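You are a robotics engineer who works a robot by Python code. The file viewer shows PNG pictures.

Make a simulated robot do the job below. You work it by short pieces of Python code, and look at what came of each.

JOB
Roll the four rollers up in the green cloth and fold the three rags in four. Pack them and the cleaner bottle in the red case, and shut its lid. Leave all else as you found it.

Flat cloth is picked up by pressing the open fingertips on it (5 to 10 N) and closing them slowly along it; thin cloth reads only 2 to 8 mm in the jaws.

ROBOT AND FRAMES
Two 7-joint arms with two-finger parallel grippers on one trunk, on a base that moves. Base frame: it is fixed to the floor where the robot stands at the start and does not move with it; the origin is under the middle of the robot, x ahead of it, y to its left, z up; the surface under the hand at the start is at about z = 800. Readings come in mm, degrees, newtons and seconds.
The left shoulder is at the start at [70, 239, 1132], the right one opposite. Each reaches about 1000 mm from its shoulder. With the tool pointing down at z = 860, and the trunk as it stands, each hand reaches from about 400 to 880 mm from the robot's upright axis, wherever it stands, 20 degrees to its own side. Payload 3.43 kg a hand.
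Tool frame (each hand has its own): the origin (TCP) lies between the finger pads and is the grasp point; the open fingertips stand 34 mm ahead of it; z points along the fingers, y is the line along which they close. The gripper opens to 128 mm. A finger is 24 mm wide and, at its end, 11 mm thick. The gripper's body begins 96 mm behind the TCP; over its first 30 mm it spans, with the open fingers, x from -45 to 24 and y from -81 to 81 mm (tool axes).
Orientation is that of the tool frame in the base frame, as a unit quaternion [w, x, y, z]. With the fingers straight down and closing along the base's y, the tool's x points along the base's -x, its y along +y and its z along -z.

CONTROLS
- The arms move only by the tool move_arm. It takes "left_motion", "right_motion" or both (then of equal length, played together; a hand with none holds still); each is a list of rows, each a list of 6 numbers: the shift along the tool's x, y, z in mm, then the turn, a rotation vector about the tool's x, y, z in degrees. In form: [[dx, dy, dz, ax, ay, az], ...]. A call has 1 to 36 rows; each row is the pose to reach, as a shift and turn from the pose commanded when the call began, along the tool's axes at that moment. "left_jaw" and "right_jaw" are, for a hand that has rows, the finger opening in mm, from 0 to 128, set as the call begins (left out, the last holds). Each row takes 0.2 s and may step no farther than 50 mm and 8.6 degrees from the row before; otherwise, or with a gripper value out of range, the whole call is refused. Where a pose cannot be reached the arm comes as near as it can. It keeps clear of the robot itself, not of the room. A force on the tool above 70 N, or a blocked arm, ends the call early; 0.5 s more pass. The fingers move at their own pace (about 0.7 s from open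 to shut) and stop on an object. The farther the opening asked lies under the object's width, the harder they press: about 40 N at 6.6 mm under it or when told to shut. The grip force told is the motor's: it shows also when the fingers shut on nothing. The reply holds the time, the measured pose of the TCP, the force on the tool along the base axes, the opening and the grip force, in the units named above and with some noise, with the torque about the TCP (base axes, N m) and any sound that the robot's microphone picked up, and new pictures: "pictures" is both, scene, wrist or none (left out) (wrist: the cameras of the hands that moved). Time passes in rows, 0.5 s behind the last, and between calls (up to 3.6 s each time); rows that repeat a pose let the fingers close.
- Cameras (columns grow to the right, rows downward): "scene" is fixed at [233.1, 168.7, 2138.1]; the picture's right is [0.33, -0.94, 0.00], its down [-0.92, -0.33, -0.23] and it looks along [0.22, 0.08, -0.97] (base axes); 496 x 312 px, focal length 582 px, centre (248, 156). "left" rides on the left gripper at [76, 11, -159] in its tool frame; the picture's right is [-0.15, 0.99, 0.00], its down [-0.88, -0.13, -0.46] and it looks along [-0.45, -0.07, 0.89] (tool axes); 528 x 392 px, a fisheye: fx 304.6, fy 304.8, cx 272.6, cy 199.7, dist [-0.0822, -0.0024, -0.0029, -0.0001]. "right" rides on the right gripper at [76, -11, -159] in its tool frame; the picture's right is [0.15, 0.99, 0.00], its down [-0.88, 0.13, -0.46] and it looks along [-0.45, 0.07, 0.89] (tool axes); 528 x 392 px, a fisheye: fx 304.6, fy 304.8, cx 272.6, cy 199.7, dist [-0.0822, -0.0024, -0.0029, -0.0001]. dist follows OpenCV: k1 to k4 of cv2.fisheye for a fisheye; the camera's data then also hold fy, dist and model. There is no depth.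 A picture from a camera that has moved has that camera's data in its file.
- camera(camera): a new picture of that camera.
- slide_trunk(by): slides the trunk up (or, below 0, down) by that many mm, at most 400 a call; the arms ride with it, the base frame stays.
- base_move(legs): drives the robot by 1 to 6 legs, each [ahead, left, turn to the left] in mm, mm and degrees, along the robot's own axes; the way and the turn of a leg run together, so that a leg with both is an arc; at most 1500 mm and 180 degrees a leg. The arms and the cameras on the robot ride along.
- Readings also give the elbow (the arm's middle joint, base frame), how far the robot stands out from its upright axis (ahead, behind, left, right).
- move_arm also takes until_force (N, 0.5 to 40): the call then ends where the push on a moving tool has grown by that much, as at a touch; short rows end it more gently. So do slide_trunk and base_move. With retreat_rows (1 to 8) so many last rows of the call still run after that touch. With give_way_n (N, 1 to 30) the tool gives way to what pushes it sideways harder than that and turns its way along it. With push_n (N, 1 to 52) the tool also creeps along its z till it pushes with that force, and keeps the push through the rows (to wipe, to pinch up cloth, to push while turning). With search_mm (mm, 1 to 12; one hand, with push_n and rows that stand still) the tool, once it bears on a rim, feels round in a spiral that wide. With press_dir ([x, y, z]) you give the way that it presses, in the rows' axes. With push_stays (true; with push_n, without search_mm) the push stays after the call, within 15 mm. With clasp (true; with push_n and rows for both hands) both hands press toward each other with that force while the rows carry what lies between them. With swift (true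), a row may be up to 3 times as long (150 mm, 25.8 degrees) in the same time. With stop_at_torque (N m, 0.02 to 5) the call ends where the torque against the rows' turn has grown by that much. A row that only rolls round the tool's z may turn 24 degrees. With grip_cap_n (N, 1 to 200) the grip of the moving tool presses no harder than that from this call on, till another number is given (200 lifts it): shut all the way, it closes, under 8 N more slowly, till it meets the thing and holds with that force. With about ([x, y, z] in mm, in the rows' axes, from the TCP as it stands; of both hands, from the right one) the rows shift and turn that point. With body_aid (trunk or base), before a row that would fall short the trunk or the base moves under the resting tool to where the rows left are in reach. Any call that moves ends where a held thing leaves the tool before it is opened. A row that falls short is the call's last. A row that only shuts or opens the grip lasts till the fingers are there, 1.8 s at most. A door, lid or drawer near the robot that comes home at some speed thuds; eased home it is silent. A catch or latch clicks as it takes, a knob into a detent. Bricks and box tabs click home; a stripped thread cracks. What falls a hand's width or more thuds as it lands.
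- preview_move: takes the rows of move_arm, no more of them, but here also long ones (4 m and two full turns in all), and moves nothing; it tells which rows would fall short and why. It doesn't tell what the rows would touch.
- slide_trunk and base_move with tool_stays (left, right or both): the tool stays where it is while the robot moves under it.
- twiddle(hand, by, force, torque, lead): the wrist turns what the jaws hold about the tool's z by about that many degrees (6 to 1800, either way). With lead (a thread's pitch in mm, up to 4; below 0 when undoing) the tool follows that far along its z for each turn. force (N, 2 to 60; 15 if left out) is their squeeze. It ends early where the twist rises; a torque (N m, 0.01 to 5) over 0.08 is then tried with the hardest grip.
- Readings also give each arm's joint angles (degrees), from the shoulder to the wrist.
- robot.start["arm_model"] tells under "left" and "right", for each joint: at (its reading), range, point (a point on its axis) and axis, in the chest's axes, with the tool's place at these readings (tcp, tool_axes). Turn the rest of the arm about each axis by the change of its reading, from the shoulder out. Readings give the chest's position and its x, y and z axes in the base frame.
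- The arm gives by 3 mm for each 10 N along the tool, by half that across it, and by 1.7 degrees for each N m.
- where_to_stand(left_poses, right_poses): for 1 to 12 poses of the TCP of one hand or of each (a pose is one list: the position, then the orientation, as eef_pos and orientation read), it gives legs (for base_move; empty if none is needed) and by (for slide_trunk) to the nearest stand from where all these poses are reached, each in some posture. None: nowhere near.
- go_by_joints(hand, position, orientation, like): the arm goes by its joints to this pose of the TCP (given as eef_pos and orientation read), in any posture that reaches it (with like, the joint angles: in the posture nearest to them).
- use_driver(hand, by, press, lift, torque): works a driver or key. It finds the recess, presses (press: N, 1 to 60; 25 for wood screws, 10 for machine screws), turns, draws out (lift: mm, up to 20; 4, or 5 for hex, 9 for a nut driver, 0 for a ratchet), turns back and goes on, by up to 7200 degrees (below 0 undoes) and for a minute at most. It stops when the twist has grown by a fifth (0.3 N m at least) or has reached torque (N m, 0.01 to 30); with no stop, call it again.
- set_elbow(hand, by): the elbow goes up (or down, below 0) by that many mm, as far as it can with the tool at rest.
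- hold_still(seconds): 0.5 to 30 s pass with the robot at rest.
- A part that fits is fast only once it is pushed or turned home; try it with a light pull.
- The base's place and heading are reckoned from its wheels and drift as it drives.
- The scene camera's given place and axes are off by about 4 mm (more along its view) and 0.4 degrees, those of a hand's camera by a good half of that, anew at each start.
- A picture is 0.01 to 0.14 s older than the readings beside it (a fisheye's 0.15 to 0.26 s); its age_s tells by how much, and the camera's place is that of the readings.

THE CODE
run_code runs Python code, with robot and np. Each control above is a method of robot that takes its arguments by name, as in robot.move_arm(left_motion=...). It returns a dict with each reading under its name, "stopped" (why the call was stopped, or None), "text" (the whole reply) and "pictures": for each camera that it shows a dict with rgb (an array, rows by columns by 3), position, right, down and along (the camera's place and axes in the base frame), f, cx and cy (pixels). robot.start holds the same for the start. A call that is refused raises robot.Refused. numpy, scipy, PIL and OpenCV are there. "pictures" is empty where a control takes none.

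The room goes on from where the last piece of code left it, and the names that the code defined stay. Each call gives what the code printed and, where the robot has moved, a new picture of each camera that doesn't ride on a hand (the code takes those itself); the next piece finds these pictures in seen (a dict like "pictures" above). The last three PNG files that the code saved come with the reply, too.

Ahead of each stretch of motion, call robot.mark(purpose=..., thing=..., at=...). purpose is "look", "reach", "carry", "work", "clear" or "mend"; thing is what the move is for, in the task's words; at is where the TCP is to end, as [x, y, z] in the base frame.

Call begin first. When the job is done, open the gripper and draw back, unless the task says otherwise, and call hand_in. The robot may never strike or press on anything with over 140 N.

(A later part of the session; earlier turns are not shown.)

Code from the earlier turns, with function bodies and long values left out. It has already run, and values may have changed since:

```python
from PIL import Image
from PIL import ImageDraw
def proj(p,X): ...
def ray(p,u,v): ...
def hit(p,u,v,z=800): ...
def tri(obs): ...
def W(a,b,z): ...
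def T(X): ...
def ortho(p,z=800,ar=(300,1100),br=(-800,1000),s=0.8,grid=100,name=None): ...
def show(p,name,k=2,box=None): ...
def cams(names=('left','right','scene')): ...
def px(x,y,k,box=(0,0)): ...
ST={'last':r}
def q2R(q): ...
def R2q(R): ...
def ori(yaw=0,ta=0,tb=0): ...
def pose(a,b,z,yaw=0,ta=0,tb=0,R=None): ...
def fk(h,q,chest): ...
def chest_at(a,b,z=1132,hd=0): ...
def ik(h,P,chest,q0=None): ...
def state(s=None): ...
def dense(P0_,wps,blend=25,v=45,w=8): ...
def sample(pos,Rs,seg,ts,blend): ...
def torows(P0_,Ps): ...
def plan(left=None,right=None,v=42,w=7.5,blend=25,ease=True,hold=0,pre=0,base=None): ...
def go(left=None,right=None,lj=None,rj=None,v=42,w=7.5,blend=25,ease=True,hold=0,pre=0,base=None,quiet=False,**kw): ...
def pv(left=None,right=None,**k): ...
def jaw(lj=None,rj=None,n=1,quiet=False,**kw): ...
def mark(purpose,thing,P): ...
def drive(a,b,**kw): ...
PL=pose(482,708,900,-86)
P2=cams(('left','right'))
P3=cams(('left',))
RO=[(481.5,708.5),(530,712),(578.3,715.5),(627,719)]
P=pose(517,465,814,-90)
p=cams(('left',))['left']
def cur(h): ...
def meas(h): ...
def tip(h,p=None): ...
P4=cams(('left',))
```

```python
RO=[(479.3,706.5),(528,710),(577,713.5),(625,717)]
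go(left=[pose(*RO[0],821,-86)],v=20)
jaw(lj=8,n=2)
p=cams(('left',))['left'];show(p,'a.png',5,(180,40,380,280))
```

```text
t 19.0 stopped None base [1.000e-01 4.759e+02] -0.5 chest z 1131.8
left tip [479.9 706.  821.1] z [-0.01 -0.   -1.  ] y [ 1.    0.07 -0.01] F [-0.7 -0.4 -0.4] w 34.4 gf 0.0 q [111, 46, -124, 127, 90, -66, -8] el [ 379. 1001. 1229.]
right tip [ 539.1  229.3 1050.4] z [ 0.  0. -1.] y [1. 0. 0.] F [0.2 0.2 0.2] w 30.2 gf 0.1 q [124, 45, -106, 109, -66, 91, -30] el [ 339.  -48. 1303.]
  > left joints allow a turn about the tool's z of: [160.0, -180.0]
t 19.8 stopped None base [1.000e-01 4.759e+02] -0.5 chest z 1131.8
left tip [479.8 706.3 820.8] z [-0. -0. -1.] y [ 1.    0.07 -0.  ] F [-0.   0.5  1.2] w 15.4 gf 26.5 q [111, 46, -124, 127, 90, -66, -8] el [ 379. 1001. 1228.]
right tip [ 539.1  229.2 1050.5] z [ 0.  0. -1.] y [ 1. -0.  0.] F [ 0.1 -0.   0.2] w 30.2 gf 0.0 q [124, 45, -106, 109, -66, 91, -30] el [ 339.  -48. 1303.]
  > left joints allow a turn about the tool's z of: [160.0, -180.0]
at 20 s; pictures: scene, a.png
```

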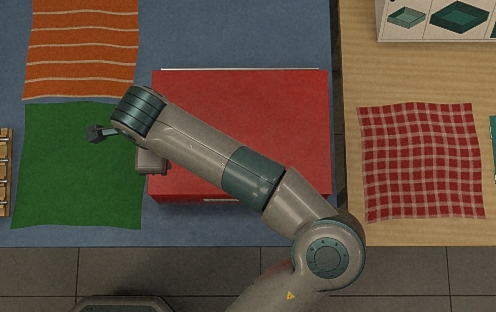

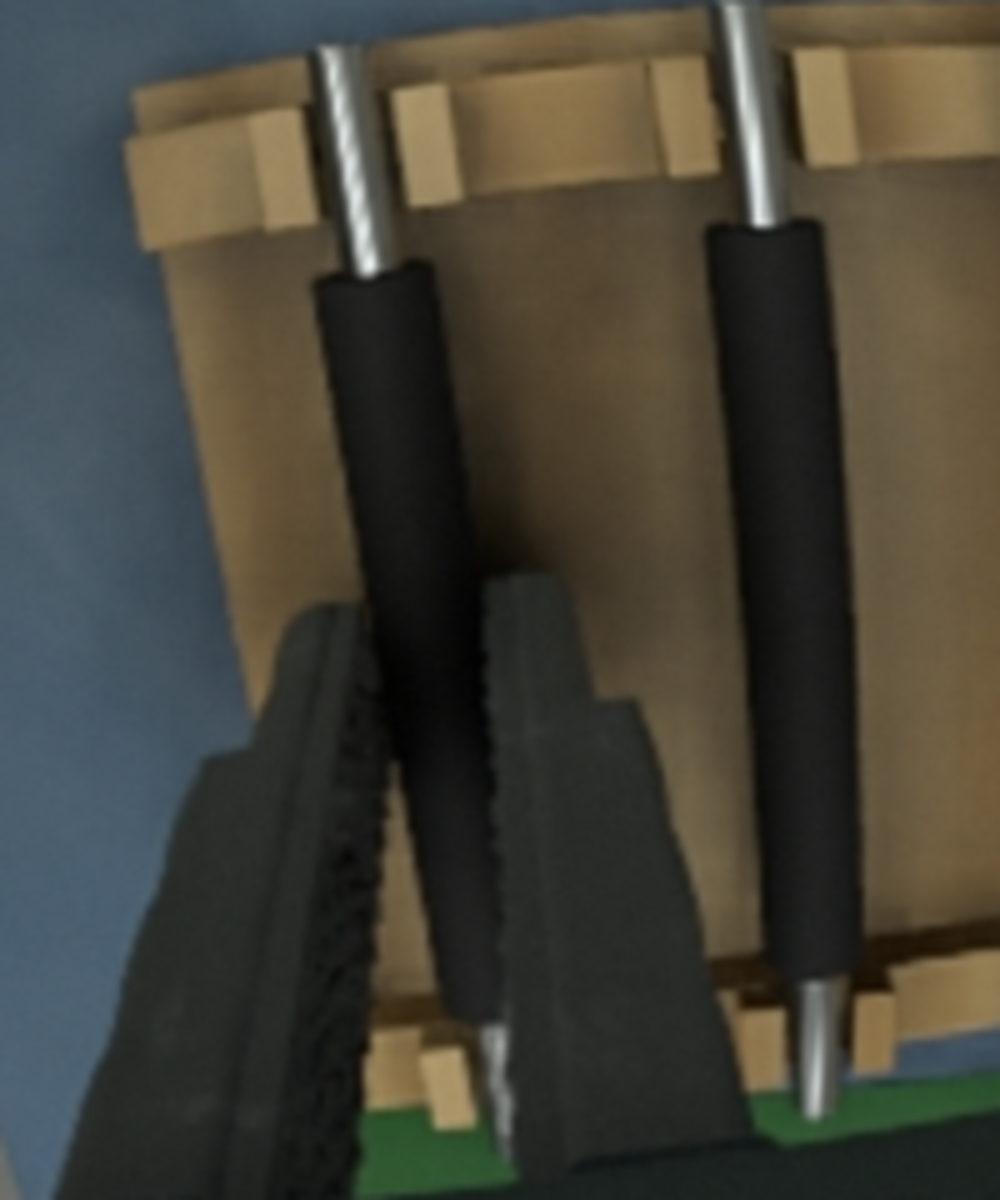

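```python
mark('carry','first roller',pose(517,465,804,-90))
go(left=[pose(*RO[0],868,-86),pose(517,465,860,-90),pose(517,465,814,-90)],blend=30)
if ST['last']['left_gripper_width']>12 and not ST['last']['stopped']:
    go(left=[pose(517,465,798,-90)],v=2.5,ease=False,until_force=3)
p=cams(('left',))['left'];show(p,'b.png')
```

```text
t 23.1 stopped None base [1.000e-01 4.759e+02] -0.5 chest z 1131.4
left tip [516.6 465.3 812.9] z [ 0.    0.01 -1.  ] y [1. 0. 0.] F [ 0.   0.3 -1. ] w 15.4 gf 26.6 q [105, 12, -116, 108, 98, -64, 2] el [ 487.  769. 1231.]
right tip [ 539.2  228.1 1050.2] z [ 0.01  0.   -1.  ] y [ 1.   -0.    0.01] F [ 0.4  0.1 -0.1] w 30.2 gf 0.1 q [124, 45, -106, 109, -66, 91, -30] el [ 339.  -48. 1303.]
  > left joints allow a turn about the tool's z of: [170.0, -190.0]
t 24.5 stopped stopped in row 5 (left hand): the force on the tool changed by as much as was asked; the commanded pose now lies on the row's line, as far along as the tool got base [1.000e-01 4.759e+02] -0.5 chest z 1131.4
left tip [516.7 465.8 807.3] z [ 0.    0.01 -1.  ] y [1. 0. 0.] F [-0.3  0.4  0.5] w 15.4 gf 26.5 q [105, 12, -117, 108, 97, -64, 2] el [ 489.  770. 1227.]
right tip [ 539.3  228.  1050.1] z [ 0.01  0.   -1.  ] y [ 1.   -0.    0.01] F [ 0.2 -0.2 -0.4] w 30.2 gf 0.0 q [124, 45, -106, 109, -66, 91, -30] el [ 339.  -48. 1303.]
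  > left joints allow a turn about the tool's z of: [170.0, -190.0]
  > stopped in row 5 (left hand): the force on the tool changed by as much as was asked; the commanded pose now lies on the row's line, as far along as the tool got
at 24 s; pictures: scene, b.png
```

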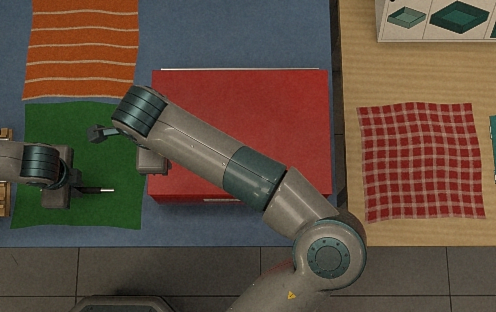

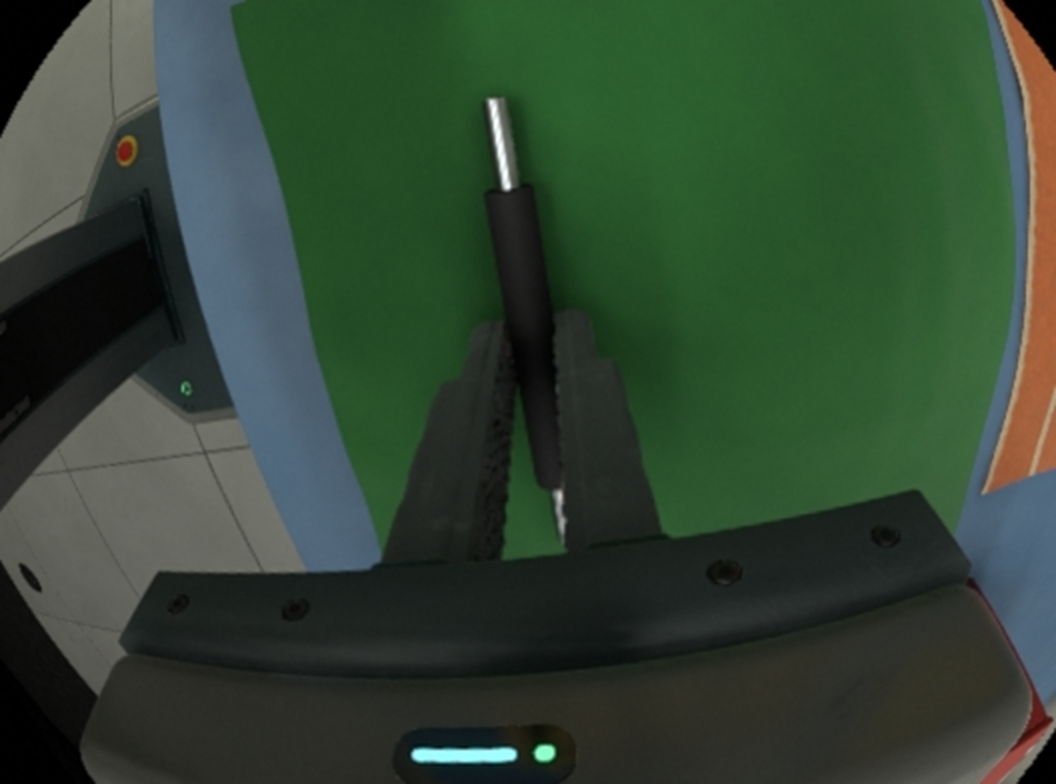

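```python
def fetch(i,name,frm):
    mark('clear','roller',pose(frm,465,850,-90))
    go(left=[pose(frm,465,835,-90)],lj=23,v=25,pre=1,quiet=True)
    p=cams(('left',))['left']
    mark('reach',name,pose(*RO[i],819,-86))
    go(left=[pose(frm,475,868,-90),pose(*RO[i],870,-86),pose(*RO[i],819,-86)],lj=34,blend=30,quiet=True)
    r=jaw(lj=8,n=2,quiet=True); print('grip',r['left_gripper_width'],r['left_gripper_force'],tip('left').round(1),r['left_force'])
    return p,r['left_gripper_width']>13 and r['left_gripper_force']>15
def lay(i,name,a,z=805):
    mark('carry',name,pose(a,465,z,-90))
    r=go(left=[pose(*RO[i],868,-86),pose(a,465,865,-90),pose(a,465,z+6,-90)],blend=30,quiet=True)
    if r['left_gripper_width']>13 and not r['stopped']:
        go(left=[pose(a,465,z-5,-90)],v=2.5,ease=False,until_force=3)
p,ok=fetch(1,'second roller',517); show(p,'a.png')
if ok: lay(1,'second roller',548)
p=cams(('left',))['left'];show(p,'b.png')
```

```text
grip 15.4 26.8 [528.7 708.9 817.6] [-0.4, 0.2, -0.2]
t 34.7 stopped stopped in row 5 (left hand): the force on the tool changed by as much as was asked; the commanded pose now lies on the row's line, as far along as the tool got base [1.000e-01 4.759e+02] -0.5 chest z 1131.6
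left tip [548.3 464.9 803.8] z [ 0.  0. -1.] y [1. 0. 0.] F [-0.2 -0.6  0.1] w 15.4 gf 27.1 q [103, 12, -116, 102, 98, -64, -4] el [ 490.  769. 1217.]
right tip [ 539.3  228.  1050. ] z [ 0.01  0.   -1.  ] y [ 1.   -0.    0.01] F [ 0.8 -0.3 -0.1] w 30.2 gf 0.1 q [124, 45, -106, 109, -66, 91, -30] el [ 339.  -48. 1303.]
  > left joints allow a turn about the tool's z of: [160.0, -190.0]
  > stopped in row 5 (left hand): the force on the tool changed by as much as was asked; the commanded pose now lies on the row's line, as far along as the tool got
at 35 s; pictures: scene, a.png, b.png
```

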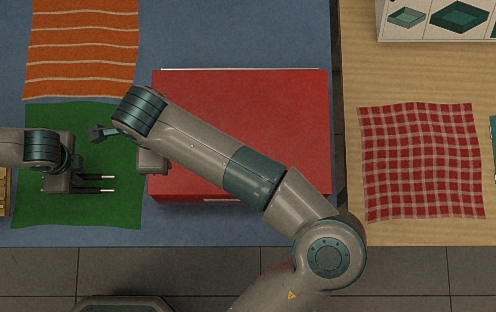

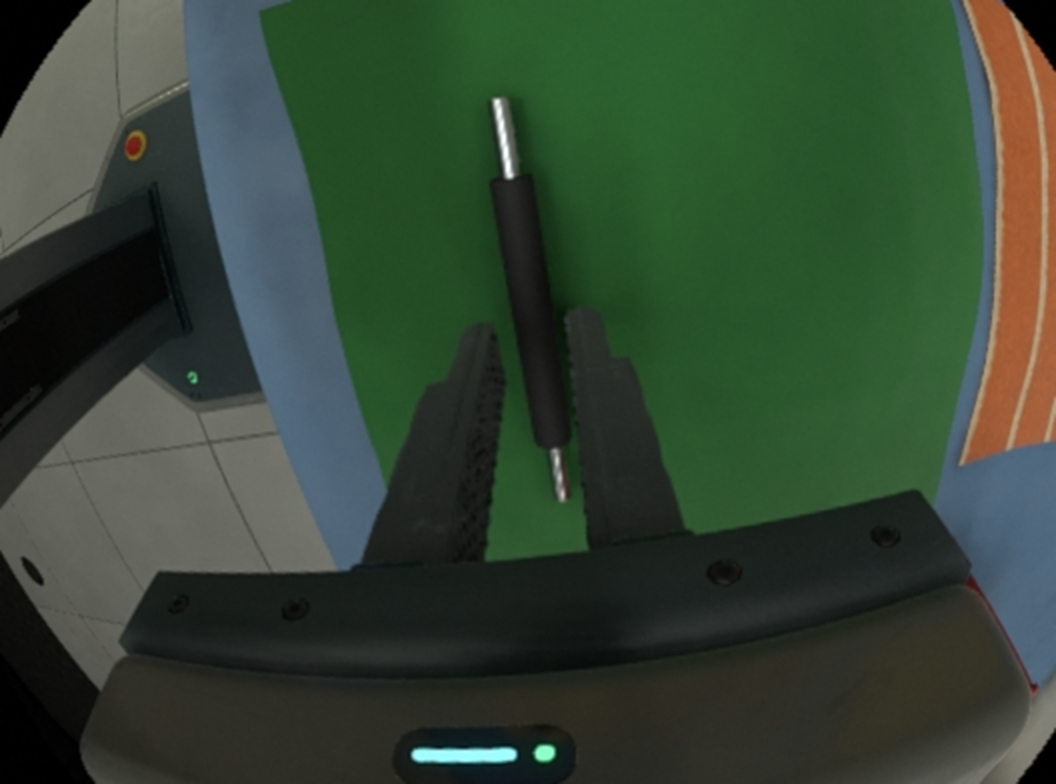

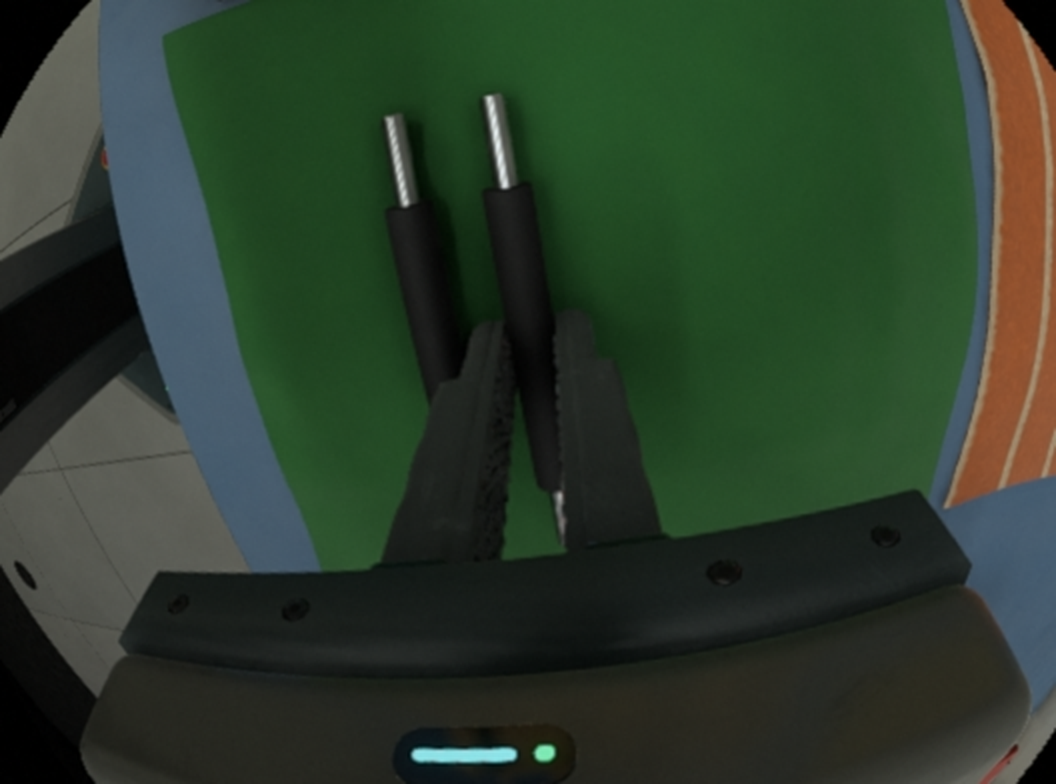

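```python
def fetch(i,name,frm):
    mark('clear','roller',pose(frm,465,850,-90))
    go(left=[pose(frm,465,835,-90)],lj=21.5,v=25,pre=1,quiet=True)
    p=cams(('left',))['left']
    mark('reach',name,pose(*RO[i],819,-86))
    go(left=[pose(frm,475,868,-90),pose(*RO[i],870,-86),pose(*RO[i],819,-86)],lj=34,blend=30,quiet=True)
    r=jaw(lj=8,n=2,quiet=True); print('grip',r['left_gripper_width'],r['left_gripper_force'],tip('left').round(1),r['left_force'])
    return p,r['left_gripper_width']>13 and r['left_gripper_force']>15
p,ok=fetch(2,'third roller',548); show(p,'a.png')
if ok: lay(2,'third roller',579)
p=cams(('left',))['left'];show(p,'b.png')
```

```text
grip 15.4 26.9 [577.9 713.5 817.6] [-0.8, -0.2, 0.2]
t 44.8 stopped stopped in row 5 (left hand): the force on the tool changed by as much as was asked; the commanded pose now lies on the row's line, as far along as the tool got base [1.000e-01 4.759e+02] -0.5 chest z 1131.3
left tip [578.5 465.3 804.1] z [-0.  0. -1.] y [ 1. -0. -0.] F [-0.2  1.1  1.2] w 15.4 gf 26.7 q [102, 11, -116, 96, 100, -66, -9] el [ 493.  766. 1209.]
right tip [ 539.3  228.  1050. ] z [ 0.01  0.   -1.  ] y [ 1.   -0.    0.01] F [ 0.2 -0.3 -0.4] w 30.2 gf 0.0 q [124, 45, -106, 109, -66, 91, -30] el [ 339.  -48. 1303.]
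  > left joints allow a turn about the tool's z of: [160.0, -200.0]
  > stopped in row 5 (left hand): the force on the tool changed by as much as was asked; the commanded pose now lies on the row's line, as far along as the tool got
at 45 s; pictures: scene, a.png, b.png
```

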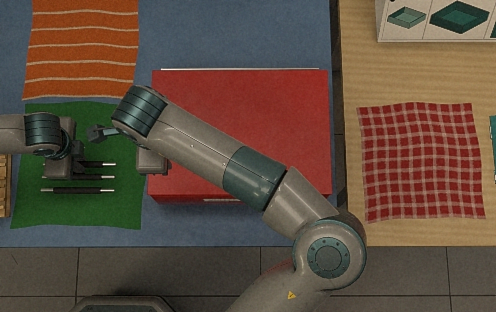

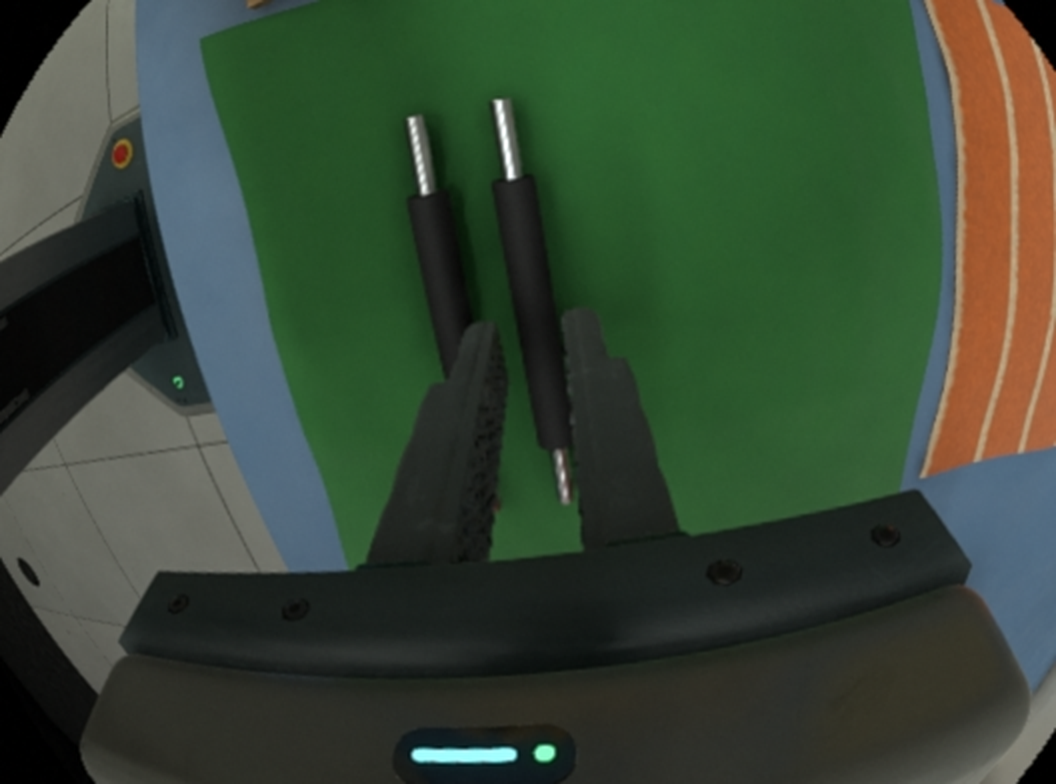

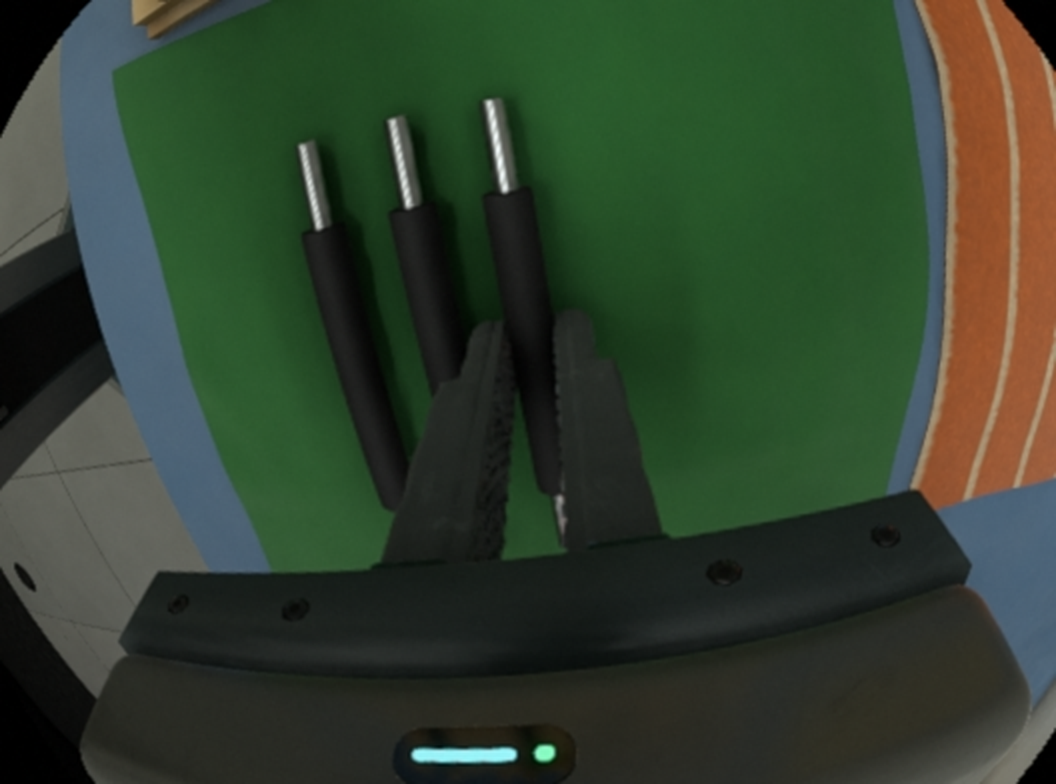

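```python
mark('work','rollers',pose(548,465,805,-90))
go(left=[pose(579,465,830,-90)],lj=21.5,v=25,pre=1,quiet=True)
go(left=[pose(548,465,836,-90),pose(548,465,805,-90)],lj=92,v=16,blend=12,quiet=True)
jaw(lj=45,n=1,grip_cap_n=6)
p=cams(('left',))['left'];show(p,'b.png')
```

```text
t 51.4 stopped None base [1.000e-01 4.759e+02] -0.5 chest z 1131.1
left tip [547.5 466.  805.3] z [ 0.  0. -1.] y [1. 0. 0.] F [-0.6 -0.7 -0.5] w 47.9 gf 15.2 q [103, 12, -116, 102, 98, -65, -3] el [ 491.  771. 1215.]
right tip [ 539.2  228.1 1050.2] z [ 0.01  0.   -1.  ] y [ 1.   -0.    0.01] F [ 0.2 -0.2 -0.4] w 30.2 gf 0.0 q [124, 45, -106, 109, -66, 91, -30] el [ 339.  -48. 1303.]
  > left joints allow a turn about the tool's z of: [160.0, -190.0]
at 51 s; pictures: scene, b.png
```

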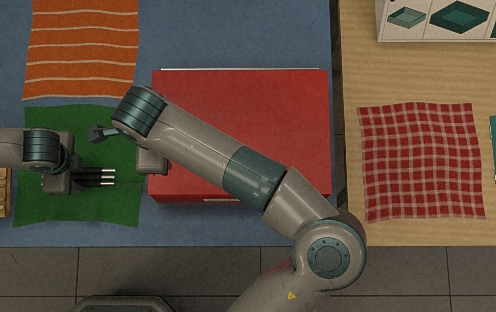

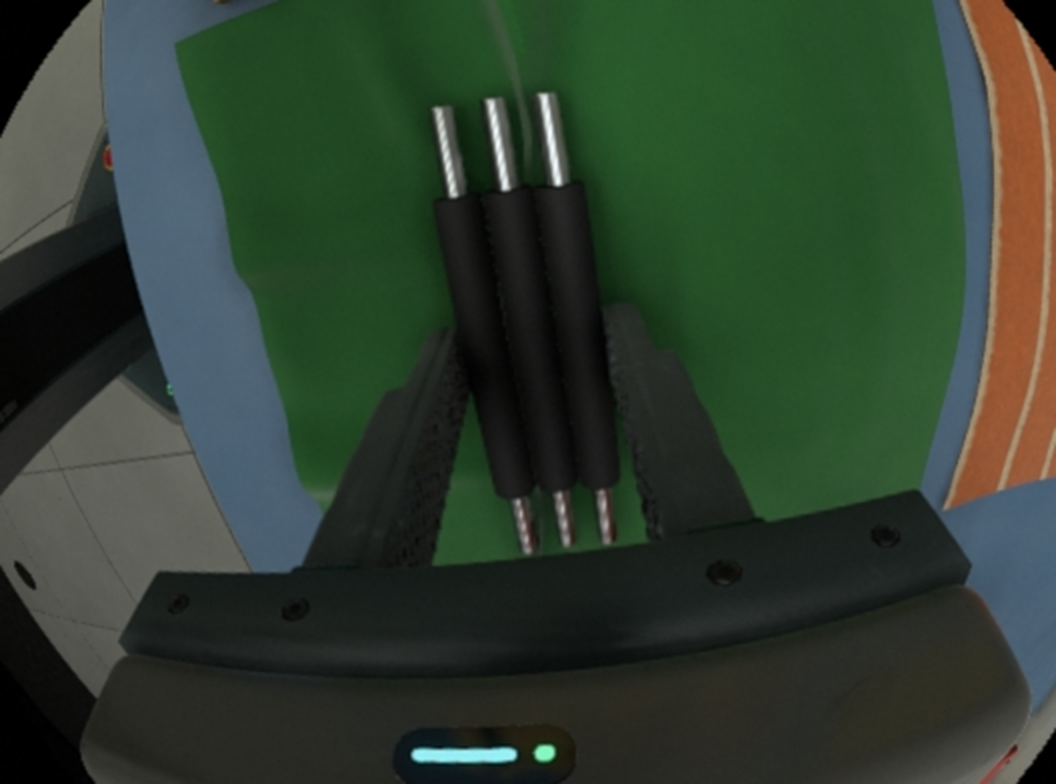

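```python
mark('clear','rollers',pose(548,465,840,-90))
go(left=[pose(548,465,845,-90)],lj=56,v=25,pre=1,quiet=True,grip_cap_n=200)
p=cams(('left',))['left'];show(p,'a.png')
ortho(p,z=810,ar=(400,750),br=(290,640),s=2.8,grid=50,name='b.png')
mark('reach','fourth roller',pose(*RO[3],819,-86))
go(left=[pose(550,490,868,-90),pose(*RO[3],870,-86),pose(*RO[3],819,-86)],lj=34,blend=30,quiet=True)
r=jaw(lj=8,n=2)
p=cams(('scene',))['scene'];ortho(p,z=803,ar=(400,750),br=(290,640),s=2.8,grid=50,name='c.png')
```

```text
t 56.7 stopped None base [1.000e-01 4.759e+02] -0.5 chest z 1131.7
left tip [626.1 716.3 819.3] z [ 0. -0. -1.] y [1.   0.07 0.  ] F [-0.2  0.3  0. ] w 15.2 gf 30.6 q [105, 39, -120, 99, 99, -68, -30] el [ 418.  960. 1209.]
right tip [ 539.1  229.1 1050.4] z [ 0.  0. -1.] y [1. 0. 0.] F [0.2 0.2 0. ] w 30.2 gf 0.1 q [124, 45, -106, 109, -66, 91, -30] el [ 339.  -48. 1304.]
  > left joints allow a turn about the tool's z of: [140.0, -210.0]
at 57 s; pictures: scene, a.png, b.png, c.png
```

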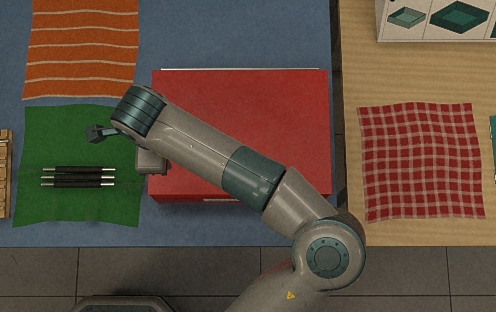

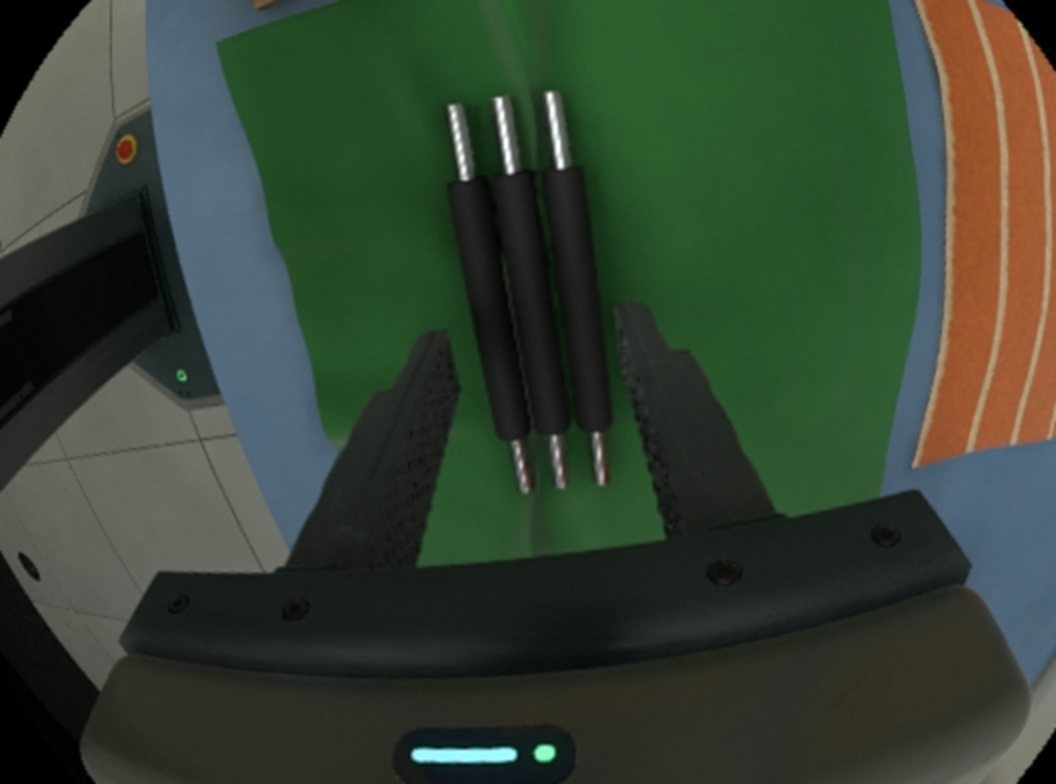

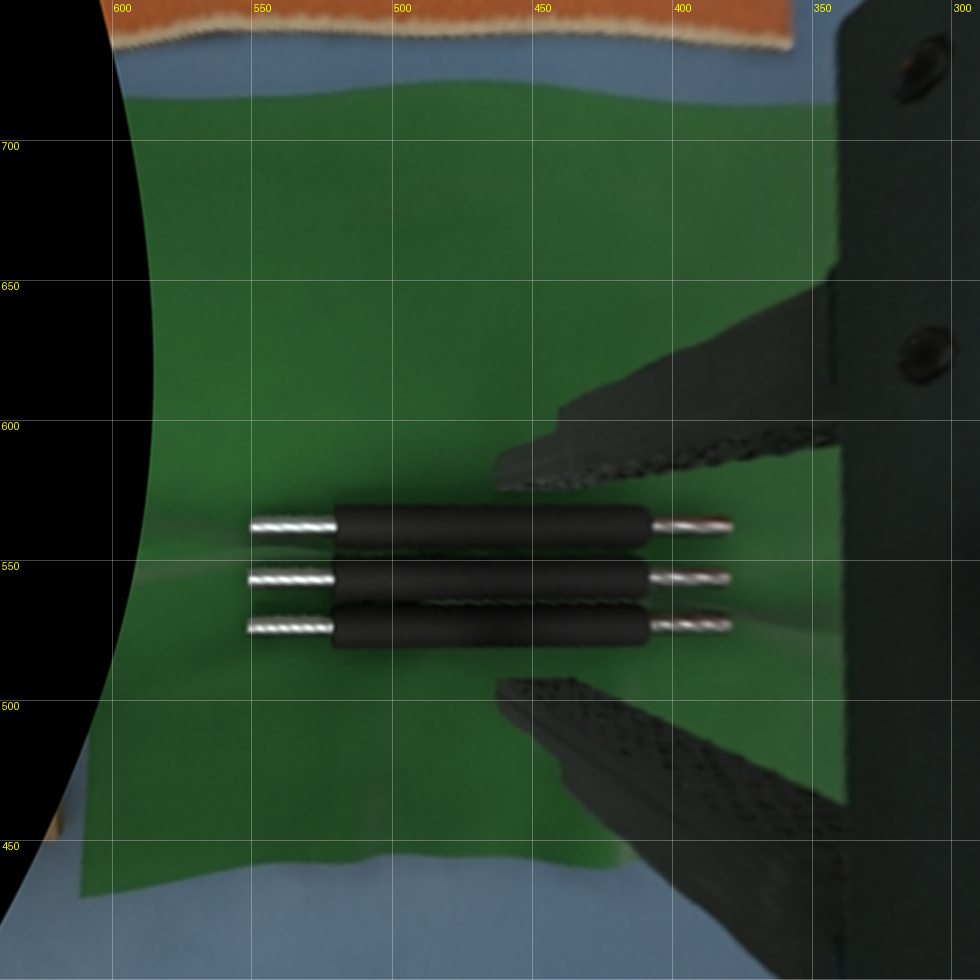

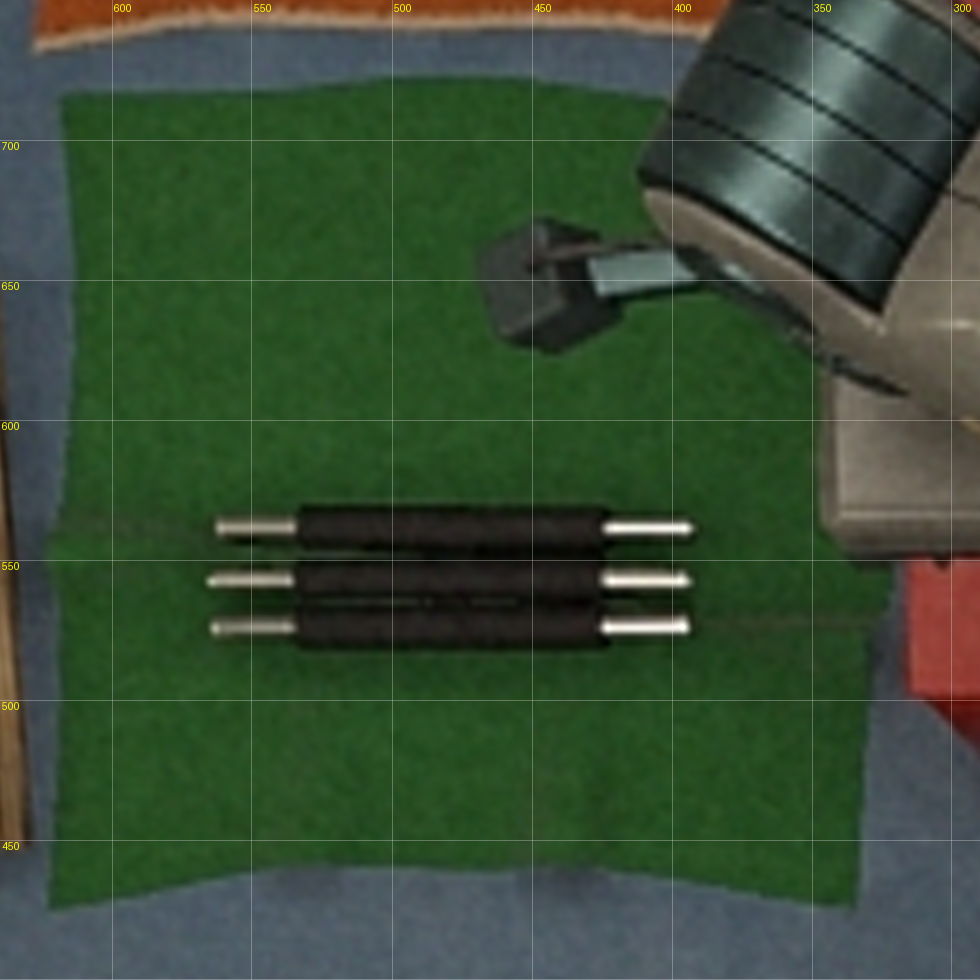

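```python
pp=cams(('left','right'))
ims=[]
for h in ('left','right'):
    p=pp[h]; P_,R_=meas(h); w_=ST['last'][h+'_gripper_width']
    box=(210,130,340,230);k=7
    im=Image.fromarray(p['rgb']).crop(box).resize((130*k,100*k),Image.LANCZOS); d=ImageDraw.Draw(im)
    for y in (-w_/2-11,-w_/2,w_/2,w_/2+11):
        for x,c in ((12,'red'),(6,'yellow'),(0,'cyan')):
            u,v=proj(p,P_+R_.apply([x,y,34])); u=(u+.5-box[0])*k;v=(v+.5-box[1])*k
            d.ellipse([u-3,v-3,u+3,v+3],fill=c)
    im.save(h+'.png')
```

```text
at 57 s; pictures: left.png, right.png
```

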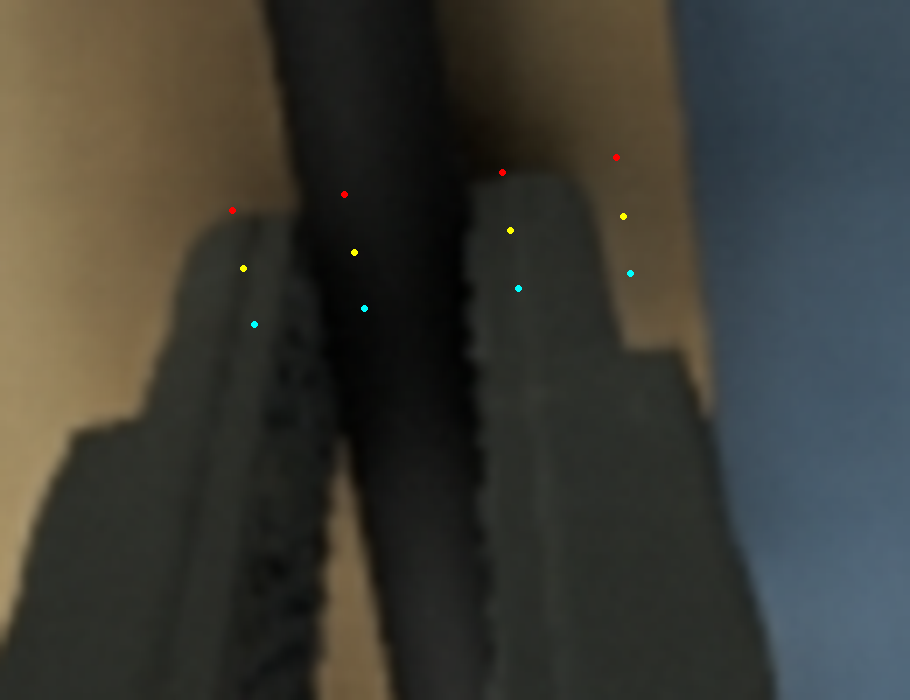

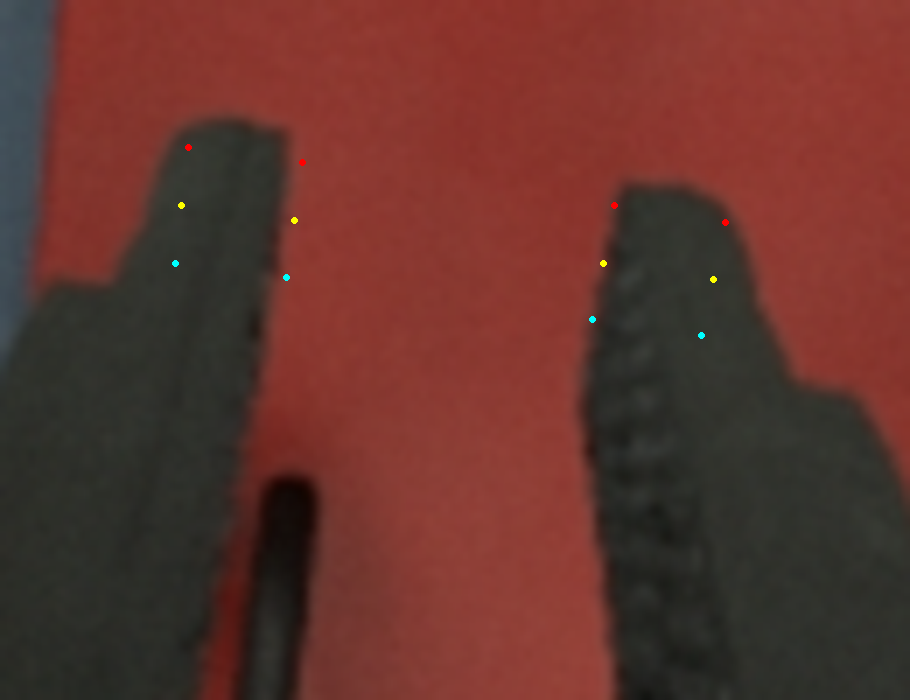

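```python
COFF={'left':np.array([1.0,4.1,0]),'right':np.array([-3.0,0.5,0])}
def cams(names=('left','right','scene')):
    o={}
    for c in names:
        r=robot.camera(camera=c); p=dict(r['pictures'][c])
        if c in COFF: p['position']=p['position']+meas(c)[1].apply(COFF[c])
        else: p['position']=p['position']+W(3,-11,0)
        o[c]=p
    return o
mark('carry','fourth roller',pose(539,465,819,-90))
r=go(left=[pose(*RO[3],868,-86),pose(539,465,868,-90),pose(539,465,828,-90)],blend=30,quiet=True)
p=cams(('left',))['left'];show(p,'a.png')
if r['left_gripper_width']>13 and not r['stopped']:
    go(left=[pose(539,465,814,-90)],v=2.5,ease=False,until_force=3)
p=cams(('left',))['left'];show(p,'b.png')
```

```text
t 61.8 stopped stopped in row 6 (left hand): the force on the tool changed by as much as was asked; the commanded pose now lies on the row's line, as far along as the tool got base [1.000e-01 4.759e+02] -0.5 chest z 1130.4
left tip [539.1 465.7 819.3] z [-0.  0. -1.] y [ 1. -0. -0.] F [-0.1  0.   0.2] w 15.2 gf 31.4 q [105, 12, -115, 104, 100, -66, -3] el [ 488.  774. 1225.]
right tip [ 539.3  228.  1050.1] z [ 0.01  0.   -1.  ] y [ 1.   -0.    0.01] F [ 0.3 -0.   0.6] w 30.2 gf 0.0 q [124, 45, -106, 109, -66, 91, -30] el [ 339.  -48. 1303.]
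  > left joints allow a turn about the tool's z of: [170.0, -190.0]
  > stopped in row 6 (left hand): the force on the tool changed by as much as was asked; the commanded pose now lies on the row's line, as far along as the tool got
at 62 s; pictures: scene, a.png, b.png
```

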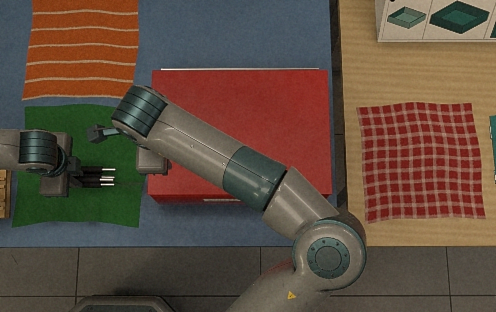

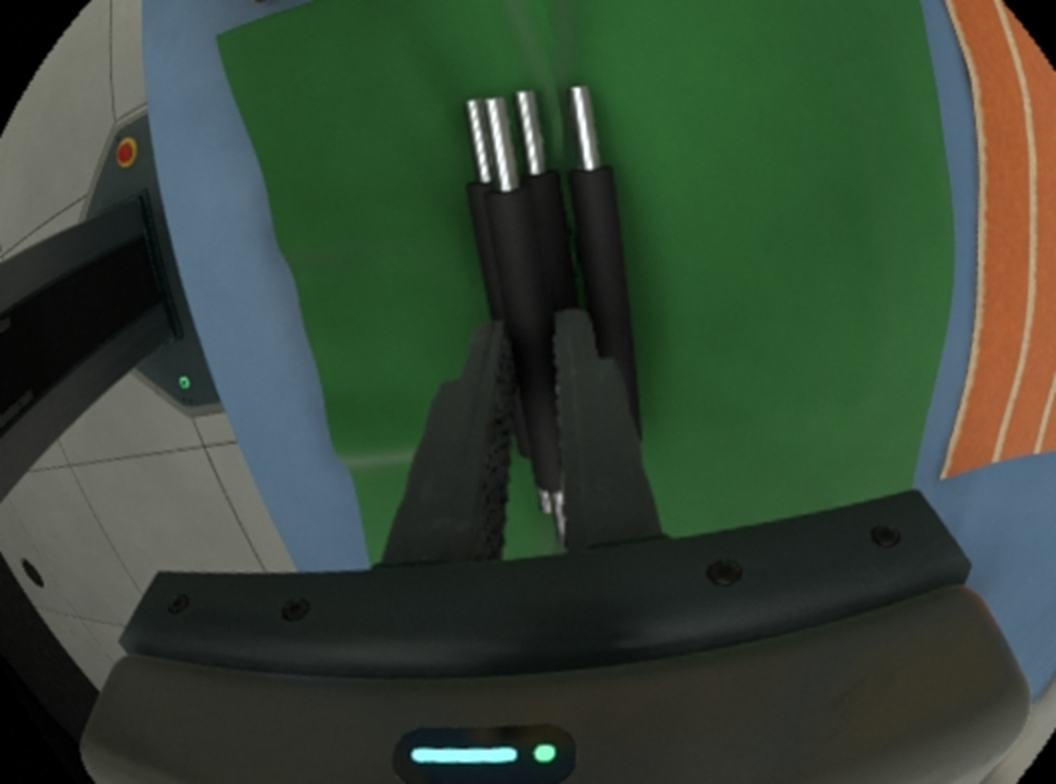

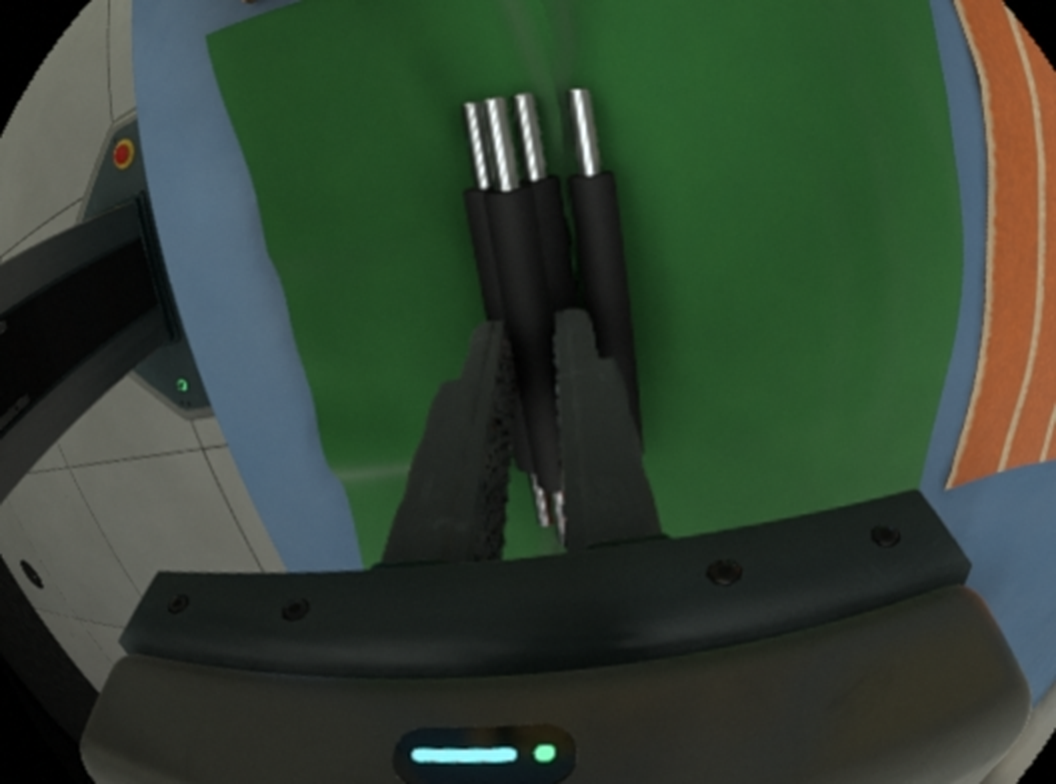

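```python
mark('clear','fourth roller',pose(539,465,850,-90))
go(left=[pose(539,465,845,-90)],lj=26,v=25,pre=1,quiet=True)
mark('reach','green cloth',pose(456,560,803,-90))
go(left=[pose(500,540,865,-90),pose(457,560,860,-90),pose(457,560,830,-90)],right=[pose(480,365,1010,-90),pose(455,372,900,-90),pose(455,372,830,-90)],rj=26,blend=40)
pp=cams()
def ortho2(ps,z,ar,br,s,name,grid=50):
    ims=[ortho(p,z,ar,br,s,grid) for p in ps]
    W_=sum(i.width for i in ims); im=Image.new('RGB',(W_,ims[0].height)); x=0
    for i in ims: im.paste(i,(x,0)); x+=i.width
    im.save(name)
ortho2([pp['left'],pp['right']],802,(390,620),(300,650),2.3,'a.png')
show(pp['left'],'left.png');show(pp['right'],'right.png')
```

```text
t 66.6 stopped None base [1.000e-01 4.759e+02] -0.5 chest z 1130.3
left tip [457.4 560.4 829.3] z [-0. -0. -1.] y [ 1. -0. -0.] F [-0.  -0.1  1.3] w 26.2 gf 0.1 q [109, 25, -118, 126, 93, -65, 7] el [ 459.  868. 1244.]
right tip [455.3 372.7 830.3] z [ 0. -0. -1.] y [ 1. -0.  0.] F [0.3 0.1 0.9] w 26.2 gf 0.1 q [107, 28, -115, 127, -88, 68, 6] el [ 447.   61. 1230.]
  > left joints allow a turn about the tool's z of: [170.0, -170.0]
  > right joints allow a turn about the tool's z of: [170.0, -170.0]
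at 67 s; pictures: scene, a.png, left.png, right.png
```

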